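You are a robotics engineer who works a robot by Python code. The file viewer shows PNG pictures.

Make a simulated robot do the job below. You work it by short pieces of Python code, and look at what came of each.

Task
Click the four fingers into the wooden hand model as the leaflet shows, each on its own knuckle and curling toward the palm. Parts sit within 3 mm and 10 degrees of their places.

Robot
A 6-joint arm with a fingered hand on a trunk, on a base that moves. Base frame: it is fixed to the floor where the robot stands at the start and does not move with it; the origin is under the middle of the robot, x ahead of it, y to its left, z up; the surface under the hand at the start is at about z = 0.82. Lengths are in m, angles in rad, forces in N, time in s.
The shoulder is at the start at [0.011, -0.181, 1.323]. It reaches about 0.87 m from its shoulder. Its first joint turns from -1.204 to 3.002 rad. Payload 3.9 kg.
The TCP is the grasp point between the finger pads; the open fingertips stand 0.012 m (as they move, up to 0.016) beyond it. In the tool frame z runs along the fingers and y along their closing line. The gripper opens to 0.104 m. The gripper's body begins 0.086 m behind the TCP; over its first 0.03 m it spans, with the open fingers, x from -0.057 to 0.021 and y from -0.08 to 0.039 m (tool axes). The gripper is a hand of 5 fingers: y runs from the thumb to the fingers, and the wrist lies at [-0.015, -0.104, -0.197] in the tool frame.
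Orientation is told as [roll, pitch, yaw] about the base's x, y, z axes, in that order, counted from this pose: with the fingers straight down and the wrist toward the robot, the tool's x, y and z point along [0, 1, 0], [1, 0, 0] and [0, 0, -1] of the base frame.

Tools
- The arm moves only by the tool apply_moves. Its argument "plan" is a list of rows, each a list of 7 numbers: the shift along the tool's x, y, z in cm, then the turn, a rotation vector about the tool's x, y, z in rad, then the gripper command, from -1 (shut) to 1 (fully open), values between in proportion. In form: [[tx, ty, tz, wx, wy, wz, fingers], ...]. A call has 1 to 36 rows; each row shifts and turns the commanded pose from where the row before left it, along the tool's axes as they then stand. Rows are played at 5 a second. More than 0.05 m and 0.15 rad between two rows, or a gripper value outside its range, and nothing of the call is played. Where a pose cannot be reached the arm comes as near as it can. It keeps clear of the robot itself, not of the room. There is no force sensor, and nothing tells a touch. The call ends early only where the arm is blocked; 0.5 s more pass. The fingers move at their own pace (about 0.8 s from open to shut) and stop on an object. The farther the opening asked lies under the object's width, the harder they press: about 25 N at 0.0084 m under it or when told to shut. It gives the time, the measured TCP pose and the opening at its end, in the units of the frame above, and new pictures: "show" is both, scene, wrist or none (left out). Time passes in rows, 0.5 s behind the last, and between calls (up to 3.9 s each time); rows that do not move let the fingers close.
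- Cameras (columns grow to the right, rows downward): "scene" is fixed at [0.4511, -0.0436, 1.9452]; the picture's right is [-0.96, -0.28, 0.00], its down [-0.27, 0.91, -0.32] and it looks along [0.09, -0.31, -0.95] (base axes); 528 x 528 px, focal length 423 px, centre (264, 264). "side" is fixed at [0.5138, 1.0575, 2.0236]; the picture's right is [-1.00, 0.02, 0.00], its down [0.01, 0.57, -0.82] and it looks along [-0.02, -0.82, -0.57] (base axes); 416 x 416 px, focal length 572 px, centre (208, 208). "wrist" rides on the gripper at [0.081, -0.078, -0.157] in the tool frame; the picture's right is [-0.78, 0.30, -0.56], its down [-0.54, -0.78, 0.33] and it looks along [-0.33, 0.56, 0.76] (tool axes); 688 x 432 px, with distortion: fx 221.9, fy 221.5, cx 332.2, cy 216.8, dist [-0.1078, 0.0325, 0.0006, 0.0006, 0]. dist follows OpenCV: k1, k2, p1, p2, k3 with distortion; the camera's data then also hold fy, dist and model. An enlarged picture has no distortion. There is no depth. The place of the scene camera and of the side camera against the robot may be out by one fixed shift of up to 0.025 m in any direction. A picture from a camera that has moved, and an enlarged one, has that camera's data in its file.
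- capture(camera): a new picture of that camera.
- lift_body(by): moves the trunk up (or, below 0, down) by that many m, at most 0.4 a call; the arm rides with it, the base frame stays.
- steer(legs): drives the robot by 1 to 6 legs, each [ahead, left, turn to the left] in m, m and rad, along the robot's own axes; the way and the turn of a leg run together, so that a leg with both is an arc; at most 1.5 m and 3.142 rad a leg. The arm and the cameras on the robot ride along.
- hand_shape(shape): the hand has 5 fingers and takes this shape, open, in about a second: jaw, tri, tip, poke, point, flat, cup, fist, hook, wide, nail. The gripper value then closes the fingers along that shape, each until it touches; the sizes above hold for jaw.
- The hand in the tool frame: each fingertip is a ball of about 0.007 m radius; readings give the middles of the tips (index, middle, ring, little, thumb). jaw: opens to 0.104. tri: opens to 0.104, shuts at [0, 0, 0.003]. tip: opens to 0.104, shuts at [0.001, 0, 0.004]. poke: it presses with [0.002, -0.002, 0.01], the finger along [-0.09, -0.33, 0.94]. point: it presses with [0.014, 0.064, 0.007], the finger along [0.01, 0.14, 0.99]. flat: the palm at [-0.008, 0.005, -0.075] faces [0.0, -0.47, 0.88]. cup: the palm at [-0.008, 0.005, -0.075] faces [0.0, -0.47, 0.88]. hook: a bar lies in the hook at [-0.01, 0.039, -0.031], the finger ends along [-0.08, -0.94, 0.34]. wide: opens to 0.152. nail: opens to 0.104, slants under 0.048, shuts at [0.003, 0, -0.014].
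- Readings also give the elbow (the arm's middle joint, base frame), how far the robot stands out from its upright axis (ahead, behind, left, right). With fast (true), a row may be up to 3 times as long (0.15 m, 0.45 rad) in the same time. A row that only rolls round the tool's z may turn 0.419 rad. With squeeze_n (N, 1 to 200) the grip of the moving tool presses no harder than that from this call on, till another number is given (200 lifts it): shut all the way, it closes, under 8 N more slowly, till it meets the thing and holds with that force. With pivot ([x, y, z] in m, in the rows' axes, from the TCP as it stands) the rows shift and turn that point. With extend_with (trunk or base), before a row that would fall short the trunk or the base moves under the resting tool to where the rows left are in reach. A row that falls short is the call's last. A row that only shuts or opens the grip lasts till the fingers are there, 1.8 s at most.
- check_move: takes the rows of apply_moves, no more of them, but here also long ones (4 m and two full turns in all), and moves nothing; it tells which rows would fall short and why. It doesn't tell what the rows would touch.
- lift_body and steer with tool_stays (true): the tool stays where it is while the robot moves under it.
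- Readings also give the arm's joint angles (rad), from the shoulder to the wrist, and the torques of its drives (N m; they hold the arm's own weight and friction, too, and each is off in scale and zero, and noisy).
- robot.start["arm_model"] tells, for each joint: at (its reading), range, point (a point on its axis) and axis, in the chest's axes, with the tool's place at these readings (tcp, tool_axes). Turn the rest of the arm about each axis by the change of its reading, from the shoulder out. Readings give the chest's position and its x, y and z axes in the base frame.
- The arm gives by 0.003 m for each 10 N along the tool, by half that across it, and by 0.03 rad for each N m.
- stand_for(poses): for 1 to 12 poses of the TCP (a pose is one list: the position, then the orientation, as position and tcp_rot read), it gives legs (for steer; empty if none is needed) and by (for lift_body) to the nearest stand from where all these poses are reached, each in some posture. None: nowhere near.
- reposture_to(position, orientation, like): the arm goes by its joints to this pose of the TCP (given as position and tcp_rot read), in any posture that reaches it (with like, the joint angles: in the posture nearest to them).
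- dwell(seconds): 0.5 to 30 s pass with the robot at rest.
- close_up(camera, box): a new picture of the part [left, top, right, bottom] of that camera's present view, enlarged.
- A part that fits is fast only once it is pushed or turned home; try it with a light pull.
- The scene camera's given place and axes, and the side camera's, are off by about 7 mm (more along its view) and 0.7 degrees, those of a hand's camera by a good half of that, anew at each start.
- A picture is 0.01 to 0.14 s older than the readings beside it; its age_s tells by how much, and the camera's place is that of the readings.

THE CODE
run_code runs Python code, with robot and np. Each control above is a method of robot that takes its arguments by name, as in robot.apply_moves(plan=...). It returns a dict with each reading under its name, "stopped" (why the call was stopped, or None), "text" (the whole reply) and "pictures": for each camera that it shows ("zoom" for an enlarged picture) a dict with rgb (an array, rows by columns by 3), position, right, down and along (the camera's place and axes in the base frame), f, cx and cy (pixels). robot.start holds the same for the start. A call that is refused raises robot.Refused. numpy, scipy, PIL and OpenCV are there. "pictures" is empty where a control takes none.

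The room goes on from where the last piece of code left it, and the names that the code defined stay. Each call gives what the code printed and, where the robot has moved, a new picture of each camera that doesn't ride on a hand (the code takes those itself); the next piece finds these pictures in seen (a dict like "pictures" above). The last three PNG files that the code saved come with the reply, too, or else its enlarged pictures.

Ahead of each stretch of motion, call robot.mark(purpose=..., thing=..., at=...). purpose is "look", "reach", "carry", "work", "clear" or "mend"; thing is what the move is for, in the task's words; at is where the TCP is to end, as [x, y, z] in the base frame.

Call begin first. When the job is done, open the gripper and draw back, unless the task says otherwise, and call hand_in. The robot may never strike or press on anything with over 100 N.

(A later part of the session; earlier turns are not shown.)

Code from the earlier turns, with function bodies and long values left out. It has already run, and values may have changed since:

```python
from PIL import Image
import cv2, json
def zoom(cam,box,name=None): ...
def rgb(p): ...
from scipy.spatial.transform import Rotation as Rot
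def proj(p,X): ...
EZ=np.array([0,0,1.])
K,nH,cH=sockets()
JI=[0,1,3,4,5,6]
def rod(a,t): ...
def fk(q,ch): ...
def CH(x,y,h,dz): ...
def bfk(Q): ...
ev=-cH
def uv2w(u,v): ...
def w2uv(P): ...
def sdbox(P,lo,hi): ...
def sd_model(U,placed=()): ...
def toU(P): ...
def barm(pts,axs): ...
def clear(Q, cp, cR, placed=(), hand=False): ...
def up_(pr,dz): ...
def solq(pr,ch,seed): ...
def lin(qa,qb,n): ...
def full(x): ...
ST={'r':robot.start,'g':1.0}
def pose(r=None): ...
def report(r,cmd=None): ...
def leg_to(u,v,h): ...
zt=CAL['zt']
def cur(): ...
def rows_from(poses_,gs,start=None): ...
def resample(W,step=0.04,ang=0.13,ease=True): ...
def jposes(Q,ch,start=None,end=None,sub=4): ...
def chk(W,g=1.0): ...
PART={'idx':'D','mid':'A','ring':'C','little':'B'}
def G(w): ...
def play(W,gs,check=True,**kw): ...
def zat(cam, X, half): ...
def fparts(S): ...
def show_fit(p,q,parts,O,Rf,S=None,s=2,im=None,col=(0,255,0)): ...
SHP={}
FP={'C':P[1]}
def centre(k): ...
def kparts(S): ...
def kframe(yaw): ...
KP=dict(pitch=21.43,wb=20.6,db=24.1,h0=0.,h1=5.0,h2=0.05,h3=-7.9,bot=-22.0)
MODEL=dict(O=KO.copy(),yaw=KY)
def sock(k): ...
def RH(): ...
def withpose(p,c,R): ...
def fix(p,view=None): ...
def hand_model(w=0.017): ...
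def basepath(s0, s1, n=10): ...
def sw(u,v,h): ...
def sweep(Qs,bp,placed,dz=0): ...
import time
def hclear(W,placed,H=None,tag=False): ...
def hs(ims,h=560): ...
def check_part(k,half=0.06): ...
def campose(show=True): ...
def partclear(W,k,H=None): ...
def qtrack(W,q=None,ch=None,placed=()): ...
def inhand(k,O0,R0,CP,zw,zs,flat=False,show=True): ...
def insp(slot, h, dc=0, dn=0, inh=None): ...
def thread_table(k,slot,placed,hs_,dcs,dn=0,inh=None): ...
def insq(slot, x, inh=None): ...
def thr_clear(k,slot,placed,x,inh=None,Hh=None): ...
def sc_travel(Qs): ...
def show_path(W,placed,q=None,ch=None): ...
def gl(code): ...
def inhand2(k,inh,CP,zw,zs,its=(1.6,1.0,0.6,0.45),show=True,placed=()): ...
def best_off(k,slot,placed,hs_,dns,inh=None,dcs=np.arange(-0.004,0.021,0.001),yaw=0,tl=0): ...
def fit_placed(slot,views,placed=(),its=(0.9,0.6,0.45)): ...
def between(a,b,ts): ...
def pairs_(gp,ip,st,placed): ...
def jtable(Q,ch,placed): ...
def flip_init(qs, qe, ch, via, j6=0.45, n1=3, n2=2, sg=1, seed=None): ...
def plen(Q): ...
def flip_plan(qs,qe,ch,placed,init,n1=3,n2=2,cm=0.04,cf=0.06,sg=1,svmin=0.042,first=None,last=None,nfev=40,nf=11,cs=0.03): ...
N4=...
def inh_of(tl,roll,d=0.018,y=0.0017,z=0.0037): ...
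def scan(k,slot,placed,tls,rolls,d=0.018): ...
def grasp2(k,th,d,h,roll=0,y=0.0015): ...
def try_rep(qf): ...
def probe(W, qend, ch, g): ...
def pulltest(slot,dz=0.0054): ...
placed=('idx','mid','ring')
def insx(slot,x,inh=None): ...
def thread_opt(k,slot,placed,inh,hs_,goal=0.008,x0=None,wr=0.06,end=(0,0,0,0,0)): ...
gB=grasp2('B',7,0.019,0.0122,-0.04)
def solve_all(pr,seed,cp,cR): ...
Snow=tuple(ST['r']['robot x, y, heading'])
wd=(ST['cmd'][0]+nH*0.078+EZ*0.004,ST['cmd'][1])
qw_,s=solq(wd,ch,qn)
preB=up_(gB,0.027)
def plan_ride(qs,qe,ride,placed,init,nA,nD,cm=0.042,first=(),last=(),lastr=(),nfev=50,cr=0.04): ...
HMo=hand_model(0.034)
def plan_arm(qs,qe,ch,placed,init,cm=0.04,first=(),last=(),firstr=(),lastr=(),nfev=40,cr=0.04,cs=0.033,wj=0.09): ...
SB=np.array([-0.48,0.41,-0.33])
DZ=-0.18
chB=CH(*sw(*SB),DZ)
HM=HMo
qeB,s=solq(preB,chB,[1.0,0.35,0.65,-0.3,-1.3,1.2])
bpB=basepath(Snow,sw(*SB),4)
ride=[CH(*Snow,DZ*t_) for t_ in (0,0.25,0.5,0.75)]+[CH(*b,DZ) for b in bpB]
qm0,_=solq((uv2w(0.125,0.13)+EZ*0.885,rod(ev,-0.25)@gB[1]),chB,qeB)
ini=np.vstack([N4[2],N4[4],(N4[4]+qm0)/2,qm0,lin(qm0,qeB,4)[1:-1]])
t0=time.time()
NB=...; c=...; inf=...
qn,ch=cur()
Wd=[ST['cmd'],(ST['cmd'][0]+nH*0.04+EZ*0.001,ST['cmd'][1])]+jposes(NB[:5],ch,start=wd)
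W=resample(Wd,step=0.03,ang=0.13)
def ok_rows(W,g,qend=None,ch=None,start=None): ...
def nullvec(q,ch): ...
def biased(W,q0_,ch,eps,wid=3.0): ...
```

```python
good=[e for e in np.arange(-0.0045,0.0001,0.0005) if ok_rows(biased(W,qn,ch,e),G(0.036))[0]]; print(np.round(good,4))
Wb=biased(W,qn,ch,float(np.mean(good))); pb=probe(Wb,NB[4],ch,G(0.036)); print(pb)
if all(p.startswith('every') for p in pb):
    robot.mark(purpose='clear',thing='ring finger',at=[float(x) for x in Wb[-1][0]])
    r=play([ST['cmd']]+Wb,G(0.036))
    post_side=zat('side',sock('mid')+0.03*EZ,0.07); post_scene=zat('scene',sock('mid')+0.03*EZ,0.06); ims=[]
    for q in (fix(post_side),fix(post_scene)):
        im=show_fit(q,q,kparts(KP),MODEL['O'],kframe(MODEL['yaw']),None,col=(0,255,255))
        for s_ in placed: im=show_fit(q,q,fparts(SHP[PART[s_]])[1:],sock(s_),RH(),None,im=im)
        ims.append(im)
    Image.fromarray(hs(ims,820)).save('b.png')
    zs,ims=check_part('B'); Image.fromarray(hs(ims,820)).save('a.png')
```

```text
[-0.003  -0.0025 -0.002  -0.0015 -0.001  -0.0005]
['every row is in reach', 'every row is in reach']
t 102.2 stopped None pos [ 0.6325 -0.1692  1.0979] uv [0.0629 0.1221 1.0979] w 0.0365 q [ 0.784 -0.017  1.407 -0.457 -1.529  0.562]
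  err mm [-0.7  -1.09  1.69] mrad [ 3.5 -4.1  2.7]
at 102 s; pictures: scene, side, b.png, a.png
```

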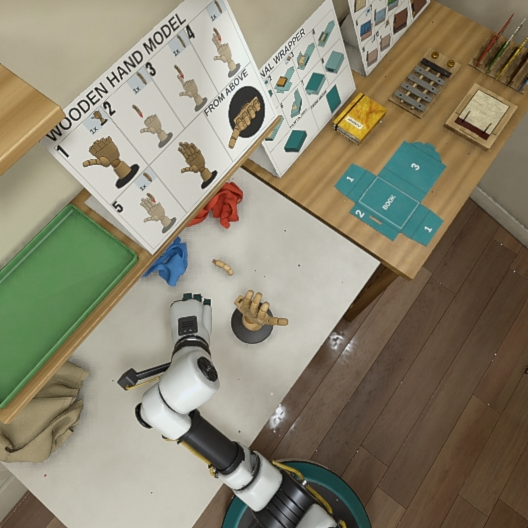

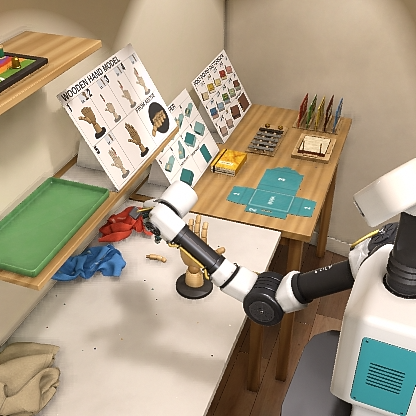

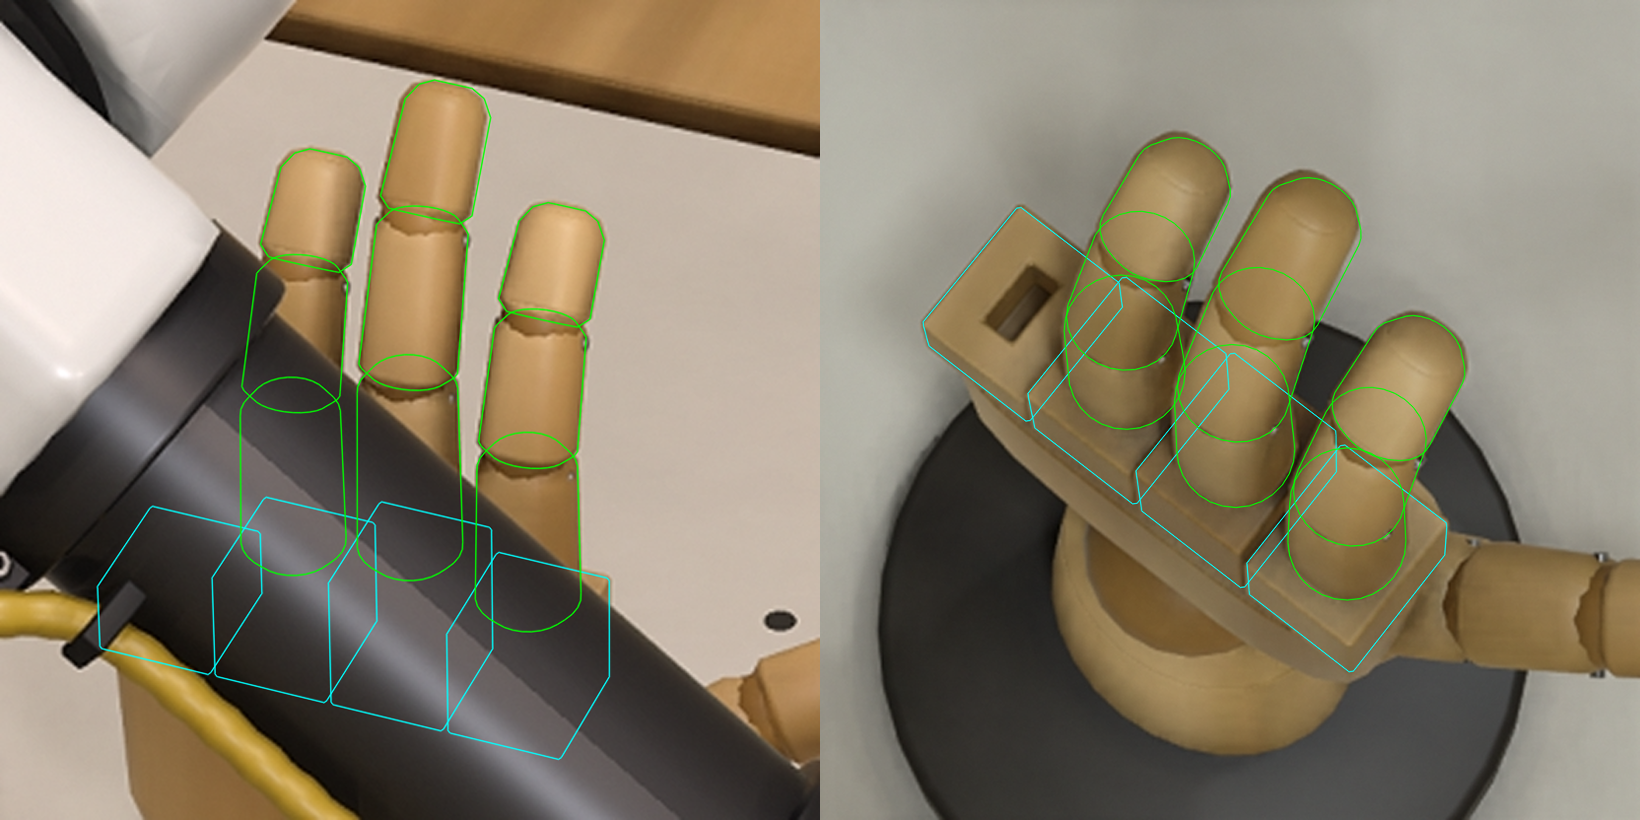

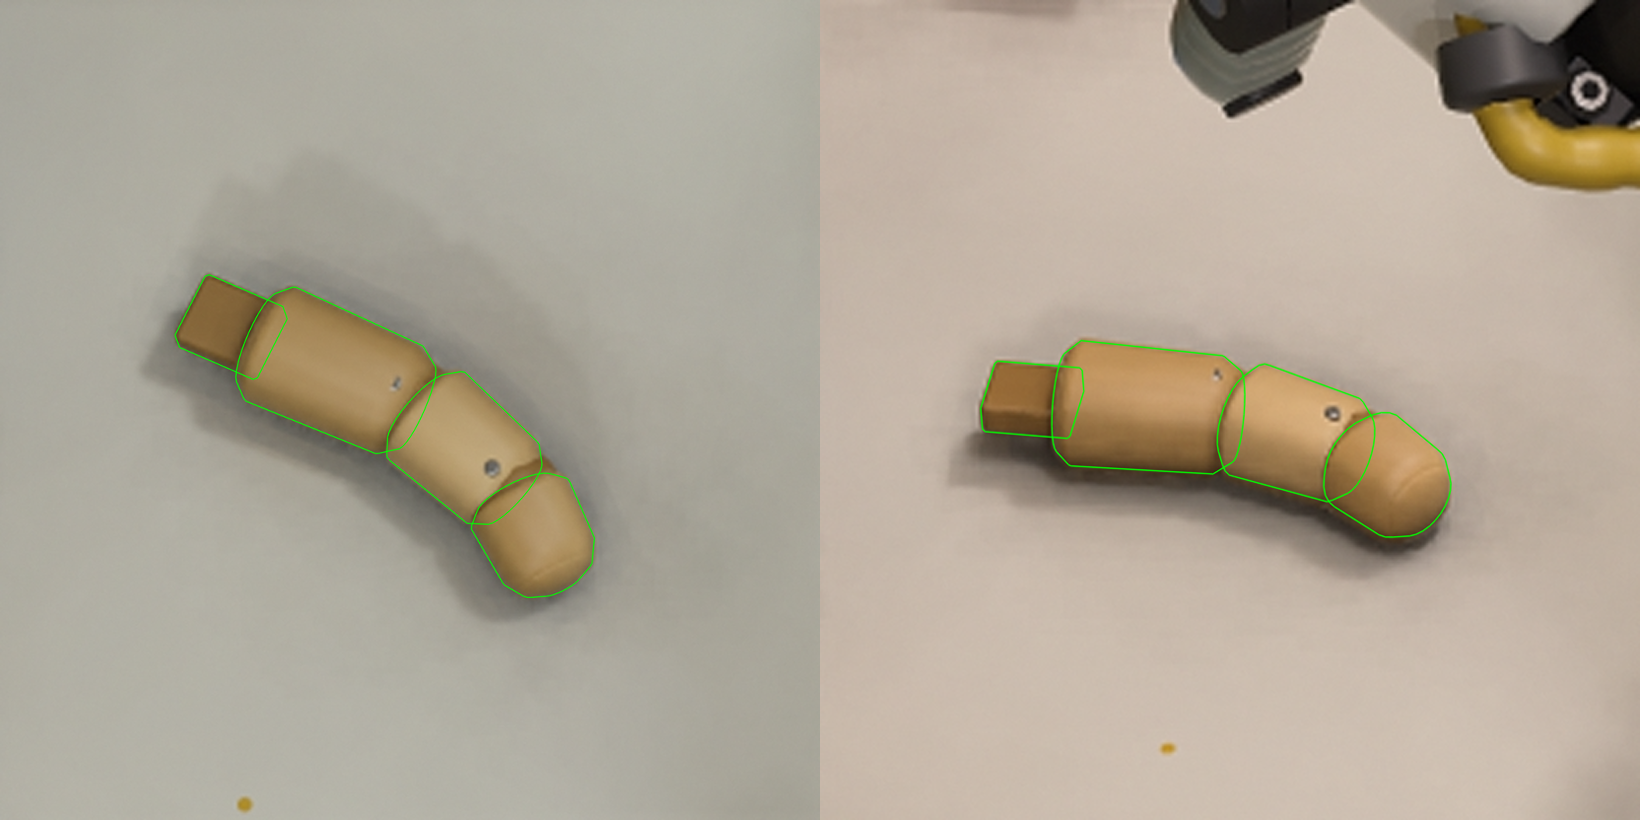

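```python
def arm_overlay(name='a.png',boxes=([90,230,370,510],[110,150,350,390])):
    qn,ch=cur(); t,R,pts,axs=bfk(qn[None]); S_,r_=barm(pts,axs); P=ch[0]+S_[0]@ch[1].T; p,Rr=pose(); H=HM[::3]; H=np.vstack([H,HM[-1:]]); PH=p+H[:,:3]@Rr.T; ims=[]
    for cam,b in zip(('scene','side'),boxes):
        z=zoom(cam,b); q=fix(z); s=820/rgb(z).shape[0]; im=cv2.resize(rgb(z),None,fx=s,fy=s,interpolation=cv2.INTER_CUBIC)
        for PP,rr,col in ((P,r_,(255,0,0)),(PH,H[:,3],(0,255,0))):
            uv=proj(q,PP)*s; d=(PP-q['position'])@q['along']
            for x,r1,d1 in zip(uv,rr,d): cv2.circle(im,(int(x[0]),int(x[1])),int(r1*q['f']/d1*s),col,1,cv2.LINE_AA)
        ims.append(im)
    Image.fromarray(hs(ims,820)).save(name)
arm_overlay(); qn,ch=cur(); Snow=tuple(ST['r']['robot x, y, heading']); bpB=basepath(Snow,sw(*SB),6)
ride=[CH(*Snow,DZ*t_) for t_ in np.linspace(0,1,8)]+[CH(*b,DZ) for b in bpB]; n=len(ride)
print(np.column_stack(clear(np.tile(qn,(n,1)),np.array([c[0] for c in ride]),np.array([c[1] for c in ride]),placed,True)).round(3).T); print(ST['r']['elbow'],ST['r']['trunk travel left (down, up)'])
```

```text
[[0.051 0.051 0.051 0.051 0.051 0.051 0.051 0.051 0.051 0.051 0.051 0.051 0.051 0.051]
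 [0.059 0.048 0.048 0.051 0.053 0.066 0.075 0.08  0.08  0.069 0.068 0.06  0.054 0.05 ]
 [0.099 0.086 0.078 0.072 0.064 0.058 0.054 0.054 0.054 0.063 0.076 0.092 0.101 0.118]]
[0.3545, 0.0956, 1.1096] [-0.425, 0.032]
at 102 s; pictures: a.png
```

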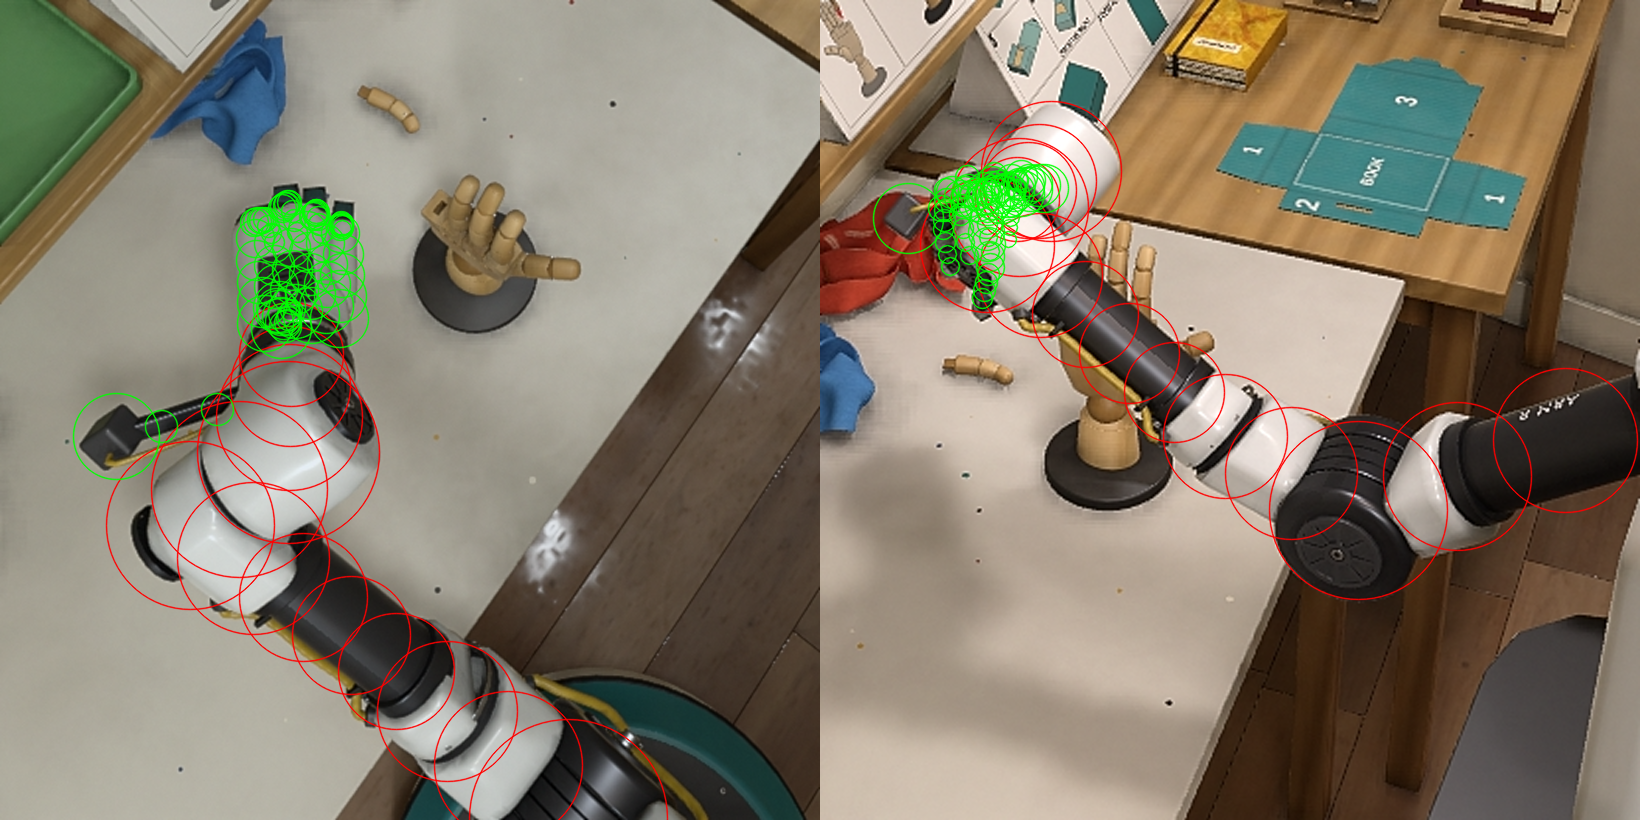

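```python
def body(fn,**kw):
    a=ST['r']; c0=ST['cmd']; r=fn(**kw); (x0,y0,h0),(x1,y1,h1)=a['robot x, y, heading'],r['robot x, y, heading']
    dz=r['chest position'][2]-a['chest position'][2]; Rz=rod(EZ,h1-h0)
    report(r,(Rz@(c0[0]-[x0,y0,0])+[x1,y1,dz],Rz@c0[1])); print('  base',w2uv([x1,y1,0])[0,:2].round(4),h1,'dz',round(dz,4),r['trunk travel left (down, up)']); return r
robot.mark(purpose='reach',thing='little finger',at=[float(x) for x in gB[0]])
r=body(robot.lift_body,by=DZ)
if r['stopped'] is None and abs(r['position'][2]-0.917)<0.01:
    r=body(robot.steer,legs=[leg_to(*SB)])
    CP=campose(); arm_overlay(); zs,ims=check_part('B'); Image.fromarray(hs(ims,600)).save('b.png')
```

```text
t 105.0 stopped None pos [ 0.6329 -0.1678  0.9183] uv [0.0628 0.1236 0.9183] w 0.0365 q [ 0.836 -0.024  1.559 -0.468 -1.613  0.515]
  err mm [-0.3   0.31  2.09] mrad [0.9 3.5 3.7]
  base [-0.5503  0.451 ] -0.438 dz -0.18 [-0.245, 0.212]
t 106.9 stopped None pos [ 0.7389 -0.1825  0.9155] uv [0.1666 0.1497 0.9155] w 0.0365 q [ 0.834 -0.021  1.56  -0.464 -1.609  0.517]
  err mm [-7.92 -2.96 -0.51] mrad [ 0.1 -1.4 -0.8]
  base [-0.4727  0.4143] -0.329 dz -0.0002 [-0.246, 0.211]
specks 4 rms 0.16 dcam [0.2  0.16 0.07] [ 0.2  0.3 -0.6] tcp-cmd mm [-7.42 -2.69  0.95] mrad [-1.3  0.6 -0.4] raw tcp-cmd [-7.5  -2.89  0.91]
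at 107 s; pictures: scene, side, a.png, b.png
```

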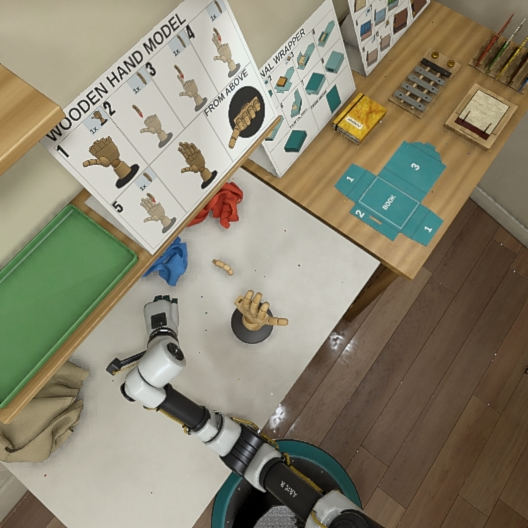

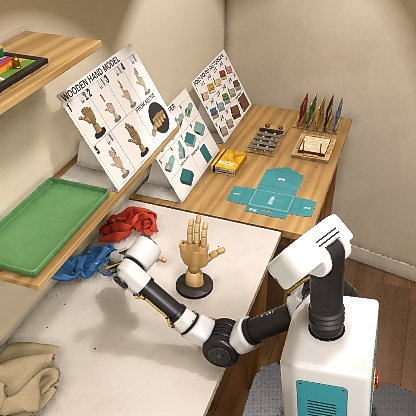

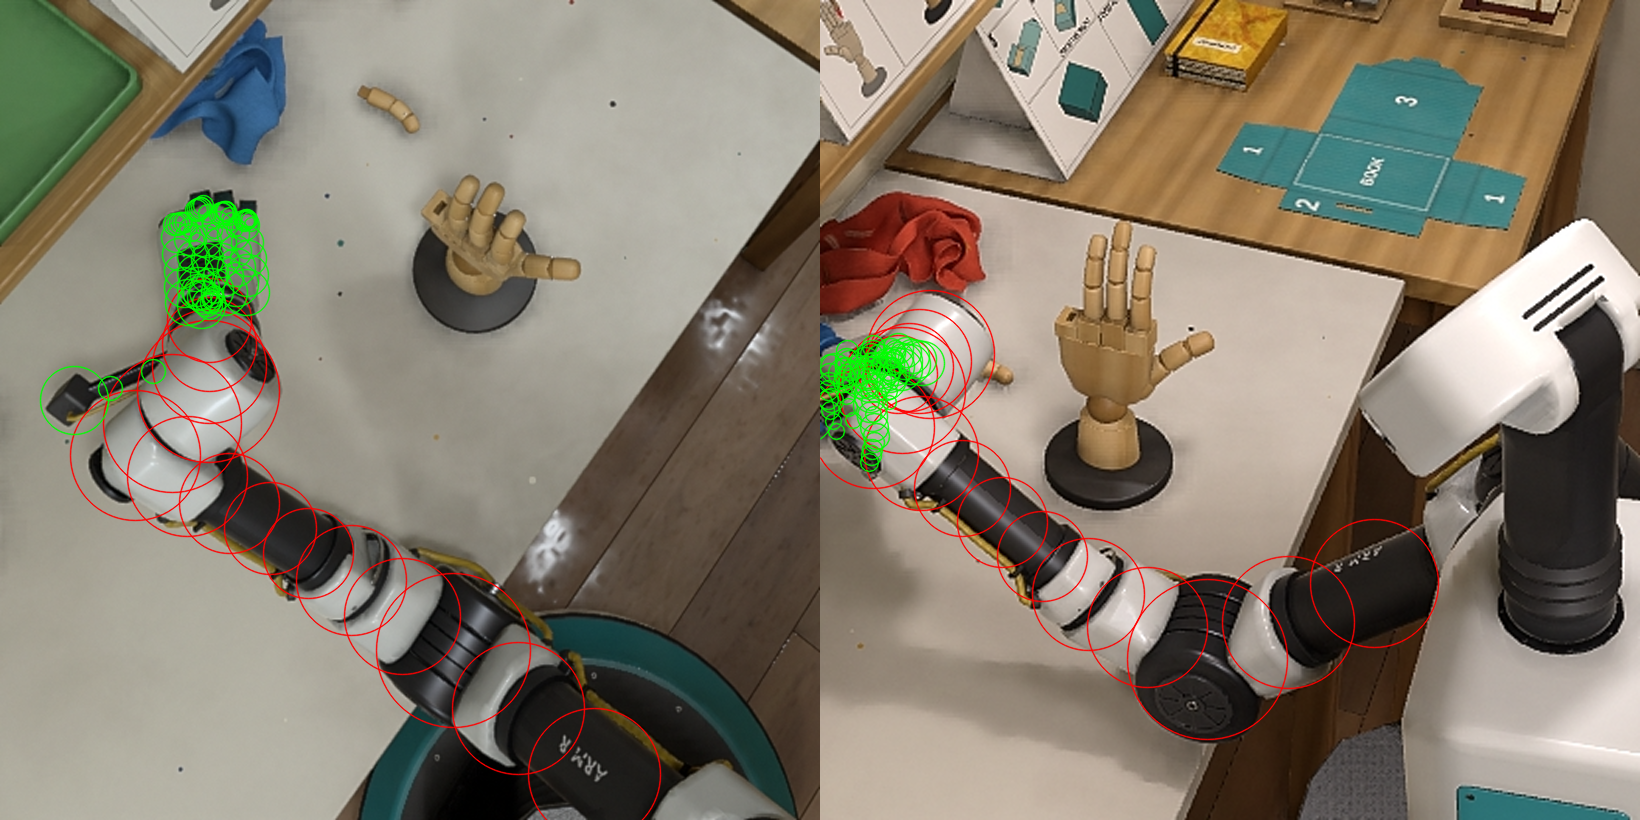

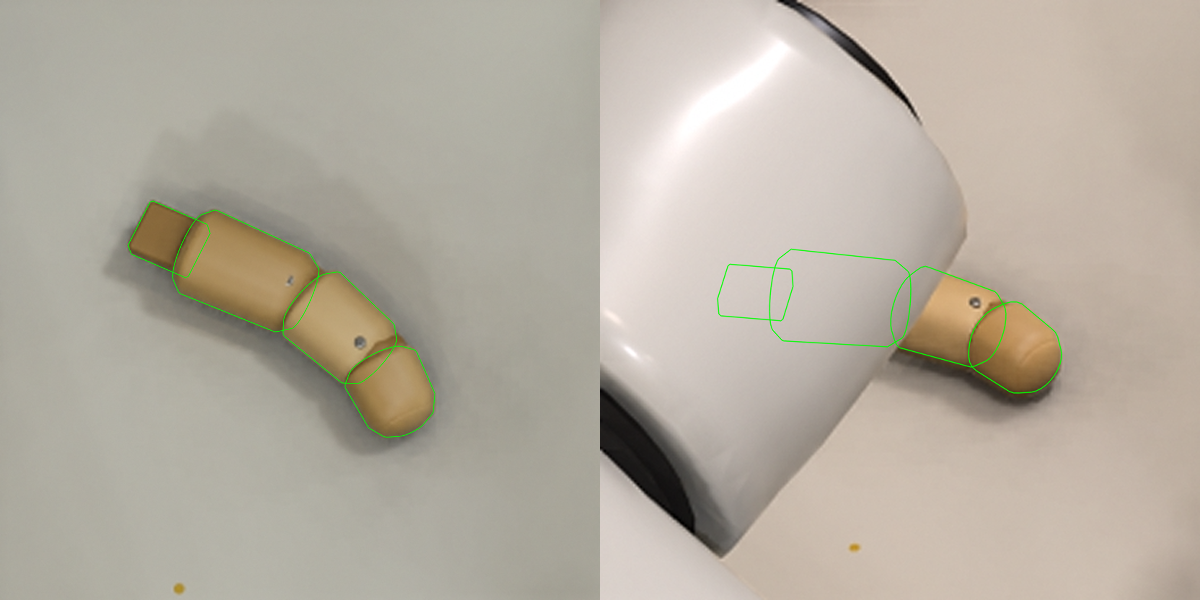

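```python
import re,json
def true_cmd(set_=True):
    g=ST['g']; tips=np.array(ST['r']['fingertips']); A_=[];B_=[]
    for d in ([0,0,0],[150,0,0],[-150,0,0],[0,150,0],[0,-150,0],[0,0,150],[0,0,-150]):
        t=robot.check_move(plan=[[*map(float,d),0.,0.,0.,g]])['text']; P=np.array(json.loads(re.search(r'\[\[.*\]\]',t.split('fingertips at the last pose')[1]).group(0)))
        A_.append(tips+np.array(d)/100); B_.append(P)
    A_=np.vstack(A_);B_=np.vstack(B_); R=Rot.align_vectors(B_-B_.mean(0),A_-A_.mean(0))[0].as_matrix(); p=B_.mean(0)-R@A_.mean(0)
    print('fit rms mm',(1e3*(A_@R.T+p-B_).std()).round(2),'vs my cmd mm',((p-ST['cmd'][0])*1e3).round(2),'mrad',(Rot.from_matrix(R@ST['cmd'][1].T).as_rotvec()*1e3).round(1),'vs reading',((p-pose()[0])*1e3).round(2),(Rot.from_matrix(R@pose()[1].T).as_rotvec()*1e3).round(1))
    if set_: ST['cmd']=(p,R)
    return p,R
true_cmd(); print(ST['r']['text']); qn,ch=cur(); print(w2uv(ch[0]),w2uv(chB[0]),(fk(qn,ch)[0]-pose()[0])*1e3)
```

```text
fit rms mm 0.44 vs my cmd mm [-7.66 -2.91  1.  ] mrad [-0.4 -0.2  0.8] vs reading [0.26 0.05 1.51] [-0.5  1.2  1.7]
time: 106.9
position: [0.7389, -0.1825, 0.9155]
tcp_rot: [0.025, -0.13, -1.015]
width: 0.0365
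shape: jaw
fingertips: [[0.0063, 0.0247, 0.0043], [-0.0114, 0.0249, 0.0026], [-0.0279, 0.0265, 0.0007], [-0.0433, 0.0267, -0.0118], [0.0004, -0.0254, 0.0026]]
joint angles: [0.834, -0.021, 0.0, 1.56, -0.464, -1.609, 0.517]
joint torques: [18.18, 0.34, 0.89, 7.2, -1.39, 1.11, 0.1]
elbow: [0.4497, 0.0461, 0.9088]
trunk travel left (down, up): [-0.246, 0.211]
robot x, y, heading: [0.2456, 0.3026, -0.329]
stands out: [0.674, 0.305, 0.284, 0.365]
chest position: [0.2448, 0.2986, 1.1408]
chest axes: [[0.9394, -0.3215, -0.1194], [0.324, 0.9461, 0.0019], [0.1123, -0.0405, 0.9928]]
[[-0.4719  0.4103  1.1408]] [[-0.5088  0.4064  1.1416]] [2.8849 3.0901 3.3845]
at 107 s; pictures: scene, side
```

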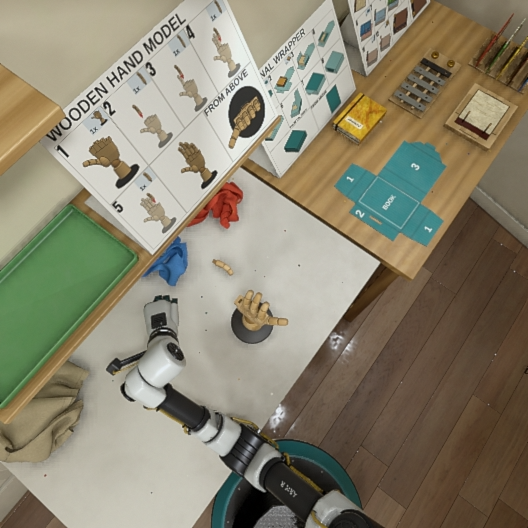

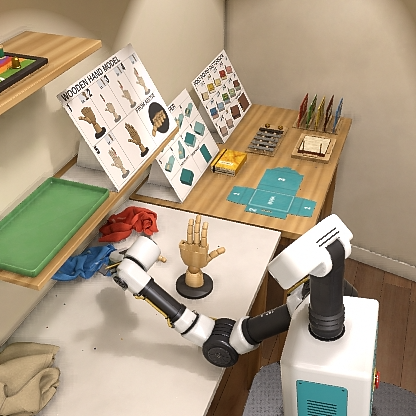

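```python
qn,ch=cur(); HM=hand_model(0.036)
for ro in (-0.04,0,0.04):
    g_=grasp2('B',7,0.019,0.0122,ro); print(ro,qtrack([up_(g_,0.027),g_],full([1.0,0.35,0.9,-0.3,-1.4,1.1]),ch,placed).round(3))
qeB,s=solq(preB,ch,[1.0,0.35,0.9,-0.3,-1.4,1.1])
ND,QD,c=plan_arm(qn,qeB,ch,placed,lin(qn,qeB,5)[1:-1],cm=0.045,last=(0.04,0.036,0.033),firstr=(0.025,0.025,0.03),lastr=(0.035,0.035,0.03,0.025)); jtable(QD,ch,placed)
Wd=jposes(ND,ch,start=ST['cmd'],end=preB)+[up_(gB,0.006)]
W=resample(Wd,step=0.03,ang=0.12); T=show_path(W,placed); print(partclear(W,'B').round(3).T); print(chk(W,G(0.034)))
```

```text
-0.04 [[ 0.969  0.405  1.018 -0.225 -1.531  1.127  0.109  0.035  0.031 -0.087]
 [ 0.937  0.397  0.984 -0.226 -1.473  1.155  0.107  0.062  0.027 -0.085]]
0 [[ 0.95   0.394  1.037 -0.267 -1.518  1.14   0.107  0.039  0.035 -0.091]
 [ 0.919  0.386  1.002 -0.27  -1.461  1.17   0.105  0.065  0.027 -0.088]]
0.04 [[ 0.932  0.383  1.052 -0.311 -1.505  1.153  0.105  0.043  0.039 -0.093]
 [ 0.901  0.375  1.017 -0.315 -1.448  1.186  0.103  0.06   0.025 -0.091]]
[[ 0.834 -0.021  1.56  -0.464 -1.609  0.517  0.168  0.154  0.919  0.119 -0.06  -0.991  0.055  0.027  0.125 -0.143]
 [ 0.851  0.027  1.508 -0.44  -1.622  0.599  0.171  0.133  0.913  0.103 -0.04  -0.994  0.061  0.031  0.114 -0.141]
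 [ 0.868  0.076  1.456 -0.417 -1.634  0.682  0.173  0.111  0.907  0.091 -0.02  -0.996  0.068  0.036  0.101 -0.137]
 [ 0.845  0.128  1.466 -0.41  -1.647  0.753  0.164  0.084  0.902  0.1   -0.025 -0.995  0.072  0.032  0.076 -0.135]
 [ 0.821  0.18   1.476 -0.403 -1.659  0.825  0.154  0.057  0.899  0.11  -0.035 -0.993  0.077  0.028  0.053 -0.133]
 [ 0.846  0.235  1.35  -0.37  -1.637  0.911  0.158  0.026  0.878  0.076 -0.019 -0.997  0.085  0.023  0.044 -0.123]
 [ 0.872  0.29   1.224 -0.337 -1.616  0.997  0.157 -0.009  0.859  0.047  0.001 -0.999  0.092  0.032  0.038 -0.111]
 [ 0.921  0.348  1.121 -0.281 -1.573  1.062  0.164 -0.04   0.859  0.074  0.033 -0.997  0.101  0.028  0.044 -0.1  ]
 [ 0.969  0.405  1.018 -0.225 -1.531  1.127  0.167 -0.073  0.859  0.109  0.068 -0.992  0.109  0.027  0.031 -0.087]]
u v z | q | self room(arm) model(arm) sv | model(hand) room(hand)
[[ 0.175  0.142  0.911  0.858  0.014  1.495 -0.43  -1.611  0.568  0.06   0.033  0.147 -0.141  0.122  0.039]
 [ 0.175  0.117  0.906  0.869  0.066  1.455 -0.41  -1.627  0.657  0.067  0.036  0.128 -0.137  0.106  0.034]
 [ 0.166  0.093  0.905  0.847  0.114  1.478 -0.405 -1.645  0.725  0.071  0.032  0.107 -0.136  0.083  0.041]
 [ 0.156  0.068  0.902  0.823  0.161  1.492 -0.401 -1.658  0.79   0.075  0.028  0.086 -0.134  0.06   0.049]
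 [ 0.153  0.044  0.892  0.819  0.205  1.448 -0.389 -1.656  0.857  0.08   0.022  0.067 -0.13   0.046  0.049]
 [ 0.154  0.022  0.878  0.834  0.243  1.366 -0.37  -1.643  0.918  0.085  0.025  0.054 -0.124  0.039  0.045]
 [ 0.156 -0.     0.864  0.859  0.279  1.268 -0.345 -1.624  0.975  0.09   0.035  0.046 -0.115  0.036  0.033]
 [ 0.157 -0.024  0.852  0.891  0.316  1.163 -0.314 -1.599  1.031  0.096  0.044  0.042 -0.105  0.04   0.021]
 [ 0.16  -0.049  0.848  0.93   0.359  1.068 -0.273 -1.567  1.085  0.102  0.046  0.04  -0.094  0.045  0.016]
 [ 0.166 -0.072  0.858  0.967  0.402  1.02  -0.227 -1.533  1.125  0.108  0.036  0.032 -0.088  0.055  0.026]
 [ 0.167 -0.073  0.845  0.951  0.401  1.002 -0.225 -1.501  1.142  0.108  0.049  0.028 -0.086  0.055  0.012]
 [ 0.167 -0.073  0.838  0.943  0.399  0.993 -0.226 -1.486  1.149  0.107  0.056  0.028 -0.086  0.055  0.005]]
[[ 0.174  0.151  0.132  0.112  0.088  0.062  0.037  0.013 -0.001  0.017  0.01   0.008]
 [ 0.08   0.075  0.075  0.071  0.061  0.047  0.033  0.021  0.016  0.026  0.012  0.005]]
every row is in reach
fingertips at the last pose, as now bent (base frame): [[0.658, -0.414, 0.834], [0.642, -0.412, 0.833], [0.624, -0.411, 0.834], [0.608, -0.41, 0.844], [0.659, -0.363, 0.836]]
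at 107 s; pictures: scene, side
```

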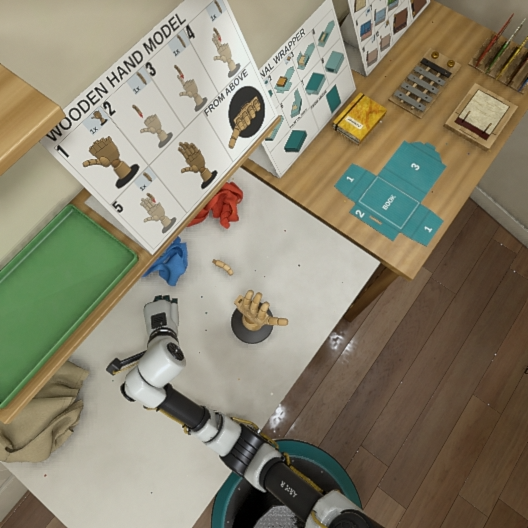

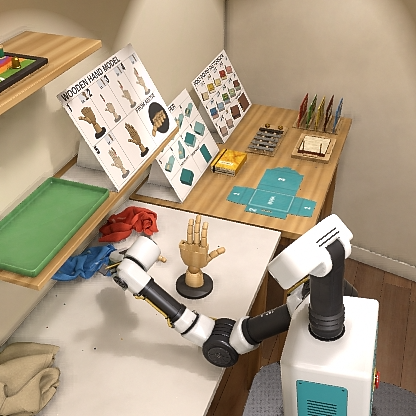

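```python
def cpath(a,b,pts,ts):
    Rs=[w[1] for w in between(a,b,ts)]; return [(uv2w(p[0],p[1])+EZ*p[2],R) for p,R in zip(pts,Rs)]
uB=w2uv(gB[0])[0]
Wd=[ST['cmd']]+cpath(ST['cmd'],gB,[(0.166,0.10,0.898),(0.165,0.05,0.883),(0.165,0.0,0.871),(0.166,-0.04,0.864),(0.1665,-0.063,0.860),(uB[0],uB[1]+0.001,0.852)],[0.25,0.5,0.75,0.93,1,1])+[up_(gB,0.006)]
W=resample(Wd,step=0.028,ang=0.12); T=show_path(W,placed); pc=partclear(W,'B'); print(pc.round(3).T)
Wf=[w for a,b in zip(W[:-1],W[1:]) for w in between(a,b,(0.33,0.66,1))]; print(partclear(Wf,'B')[:,0].min())
```

```text
u v z | q | self room(arm) model(arm) sv | model(hand) room(hand)
[[ 0.167  0.138  0.912  0.825  0.019  1.552 -0.438 -1.612  0.562  0.059  0.025  0.141 -0.142  0.113  0.045]
 [ 0.166  0.113  0.903  0.822  0.074  1.519 -0.413 -1.616  0.649  0.065  0.025  0.119 -0.139  0.095  0.039]
 [ 0.166  0.088  0.894  0.823  0.127  1.478 -0.386 -1.619  0.734  0.071  0.027  0.099 -0.136  0.078  0.036]
 [ 0.165  0.063  0.887  0.83   0.18   1.43  -0.358 -1.621  0.818  0.077  0.017  0.08  -0.131  0.062  0.034]
 [ 0.165  0.037  0.88   0.843  0.229  1.373 -0.33  -1.62   0.898  0.084  0.022  0.064 -0.125  0.049  0.034]
 [ 0.165  0.011  0.874  0.863  0.275  1.303 -0.303 -1.616  0.975  0.09   0.026  0.052 -0.118  0.041  0.034]
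 [ 0.165 -0.014  0.868  0.891  0.318  1.223 -0.278 -1.604  1.043  0.096  0.029  0.047 -0.109  0.041  0.035]
 [ 0.166 -0.04   0.864  0.928  0.356  1.128 -0.256 -1.583  1.104  0.102  0.031  0.046 -0.099  0.044  0.027]
 [ 0.167 -0.066  0.858  0.96   0.393  1.035 -0.234 -1.542  1.134  0.107  0.036  0.036 -0.09   0.052  0.025]
 [ 0.167 -0.073  0.845  0.95   0.4    1.003 -0.226 -1.502  1.142  0.108  0.049  0.029 -0.087  0.055  0.012]
 [ 0.167 -0.073  0.838  0.943  0.399  0.993 -0.226 -1.486  1.149  0.107  0.056  0.028 -0.086  0.055  0.005]]
[[0.172 0.147 0.122 0.097 0.073 0.052 0.031 0.016 0.013 0.009 0.008]
 [0.081 0.071 0.063 0.056 0.05  0.043 0.037 0.032 0.025 0.012 0.005]]
0.007678353377916624
at 107 s; pictures: none, as the robot has not moved
```

```python
def detail(W):
    T=qtrack(W,placed=placed); Q=np.zeros((len(T),7)); Q[:,JI]=T[:,:6]; t,R,pts,axs=bfk(Q); S_,r_=barm(pts,axs); U=toU(cur()[1][0]+S_@cur()[1][1].T)
    tb=sdbox(U,(-0.19,-1.3,0.7),(0.6,0.8,zt))-r_; sh=sdbox(U,(0.192,-0.37,1.135),(0.6,0.6,1.19))-r_; md=sd_model(U,placed)-r_
    print(np.column_stack([tb.min(1),tb.argmin(1),sh.min(1),sh.argmin(1),md.min(1),md.argmin(1)]).round(3).T)
detail(W)
```

```text
[[ 0.025  0.025  0.027  0.03   0.036  0.043  0.053  0.065  0.076  0.074  0.072]
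 [12.    12.    12.    12.    12.    12.    12.    12.    12.    12.    12.   ]
 [ 0.093  0.092  0.09   0.087  0.083  0.079  0.074  0.07   0.07   0.079  0.084]
 [ 5.     4.     4.     3.     3.     3.     3.     3.     3.     3.     3.   ]
 [ 0.141  0.119  0.099  0.08   0.064  0.052  0.047  0.046  0.036  0.029  0.028]
 [ 0.     0.     0.     0.     0.     0.     0.     1.     7.     7.     7.   ]]
at 107 s; pictures: none, as the robot has not moved
```

```python
r=play(W,G(0.034))
CP=campose(); zw=zoom('wrist',[225,150,425,300]); qw=withpose(zw,CP['c'],CP['R'])
Image.fromarray(show_fit(qw,qw,fparts(SHP['B']),*FP['B'],None)).save('b.png'); print(r['fingertips']); arm_overlay(boxes=([130,220,330,420],[110,170,290,350]))
```

```text
t 109.6 stopped None pos [ 0.6545 -0.3897  0.8372] uv [ 0.1661 -0.074   0.8372] w 0.0328 q [ 0.944  0.393  1.004 -0.23  -1.497  1.145]
  err mm [-0.83 -0.8  -0.88] mrad [ 4.3 -0.3  2.5]
specks 1 rms 0.35 dcam [ 1.1   0.18 -0.22] [ 0.1 -0.6 -0.1] tcp-cmd mm [-0.56 -0.53 -1.03] mrad [2.8 1.2 2.3] raw tcp-cmd [-1.75 -0.73 -0.76]
[[0.0065, 0.0246, 0.0042], [-0.0114, 0.0245, 0.0042], [-0.0275, 0.0254, -0.0002], [-0.0421, 0.0258, -0.0121], [0.0003, -0.025, 0.0028]]
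at 110 s; pictures: scene, side, b.png, a.png
```

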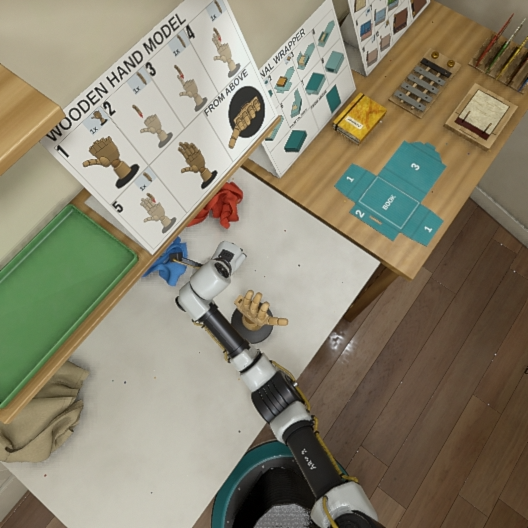

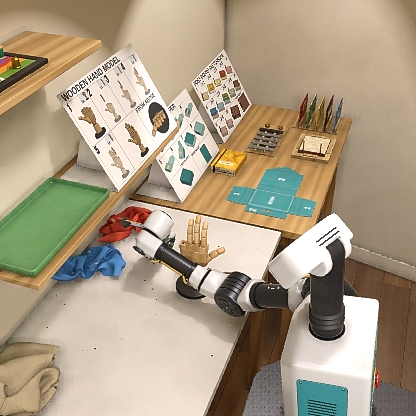

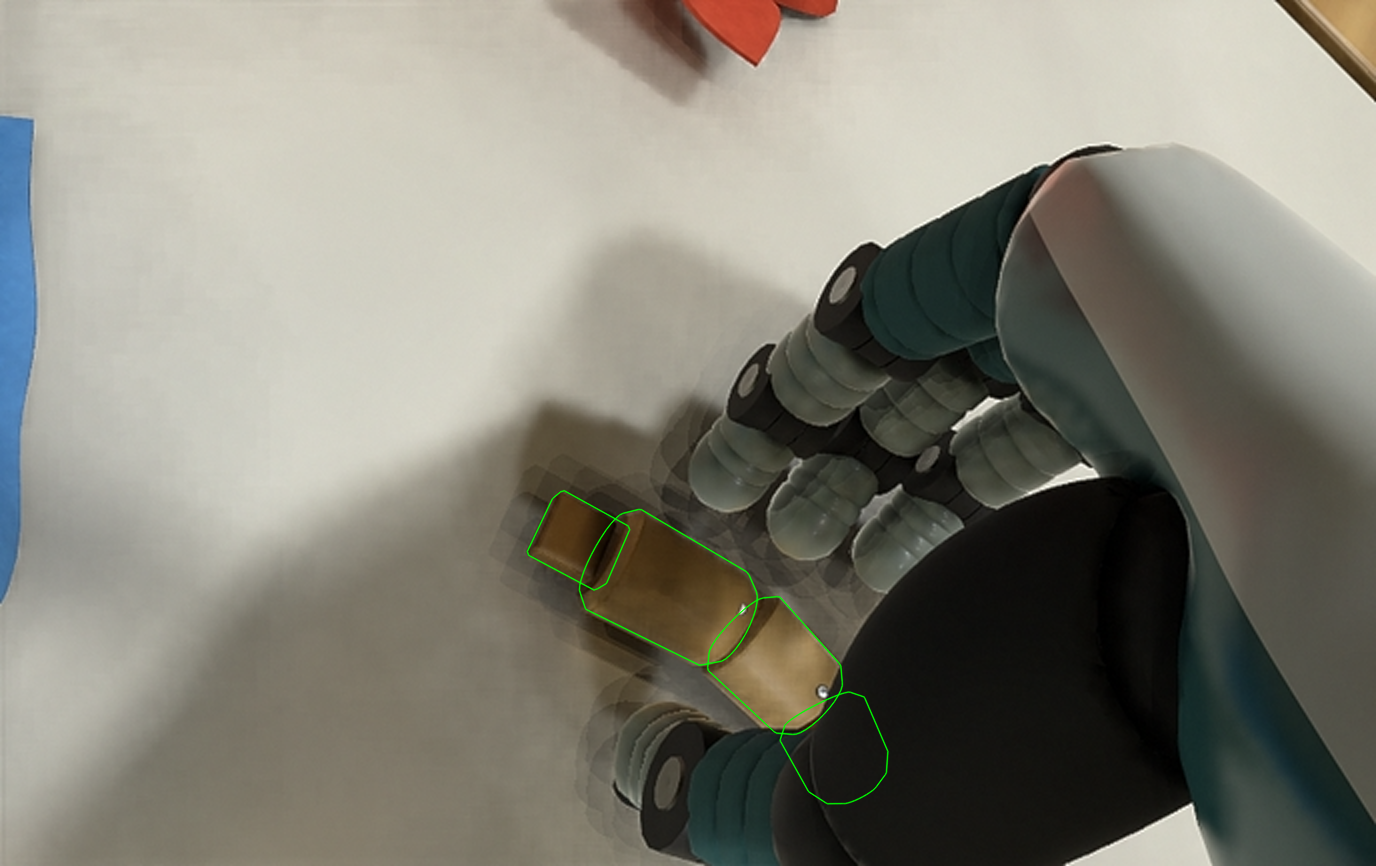

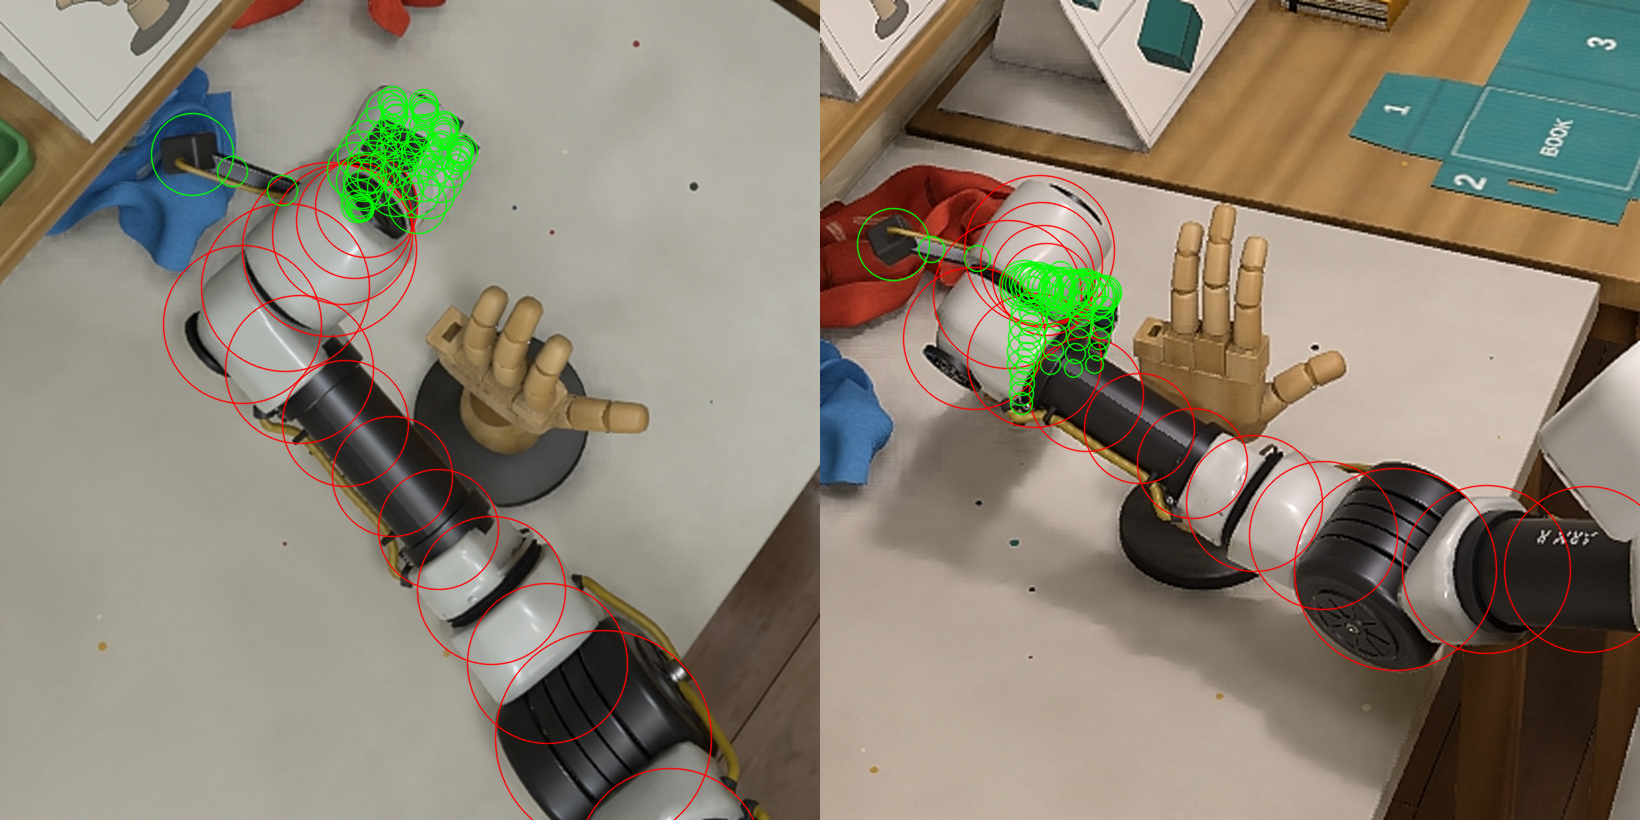

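```python
gB=grasp2('B',7,0.019,0.0123,-0.028); g1=(gB[0]+np.array([0.0006,0.0004,0.0004]),gB[1])
r=play([up_(g1,0.0008),g1,g1,g1],[G(0.03),G(0.024),G(0.018),G(0.009)],squeeze_n=10)
print(r['fingertips'],r['joint torques'])
CP=campose(); zw=zoom('wrist',[255,185,375,280]); zs=[zat('scene',FP['B'][0]+FP['B'][1]@centre('B')[2],0.04)]
print('in hand if unmoved',((FP['B'][0]-CP['t'])@CP['Rt']*1e3).round(2),'tcp z',CP['t'][2]-zt)
inhB0,PB=inhand('B',FP['B'][0],FP['B'][1],CP,zw,zs,flat=True)
```

```text
t 111.6 stopped None pos [ 0.6558 -0.3896  0.8324] uv [ 0.1672 -0.0735  0.8324] w 0.0176 q [ 0.935  0.386  0.998 -0.251 -1.482  1.154]
  err mm [-0.12 -1.14 -0.16] mrad [0.8 4.2 5.1]
[[0.0054, 0.0145, 0.0035], [-0.0111, 0.0157, 0.0029], [-0.0278, 0.0129, 0.001], [-0.042, 0.0145, -0.012], [-0.0001, -0.0109, 0.0016]] [18.16, 4.83, 0.27, 7.23, -1.22, 0.15, 0.02]
specks 1 rms 0.19 dcam [ 0.59 -0.07 -0.16] [-0.1 -0.3 -0. ] tcp-cmd mm [-0.37 -0.74  1.93] mrad [0.  5.9 1.7] raw tcp-cmd [-1.01 -0.66  2.12]
in hand if unmoved [18.35  1.35  8.11] tcp z 0.014675814741391013
n [[40, 0]] mad 0.075 sd [0.15 0.1  0.2 ] [29.2  4.   7.2] {}
O [ 0.6747 -0.3923  0.8286] in hand [18.54  0.66  8.05]
[[-0.986 -0.13   0.105]
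 [ 0.123 -0.99  -0.072]
 [-0.114  0.058 -0.992]]
at 112 s; pictures: scene, side, b.png, a.png
```

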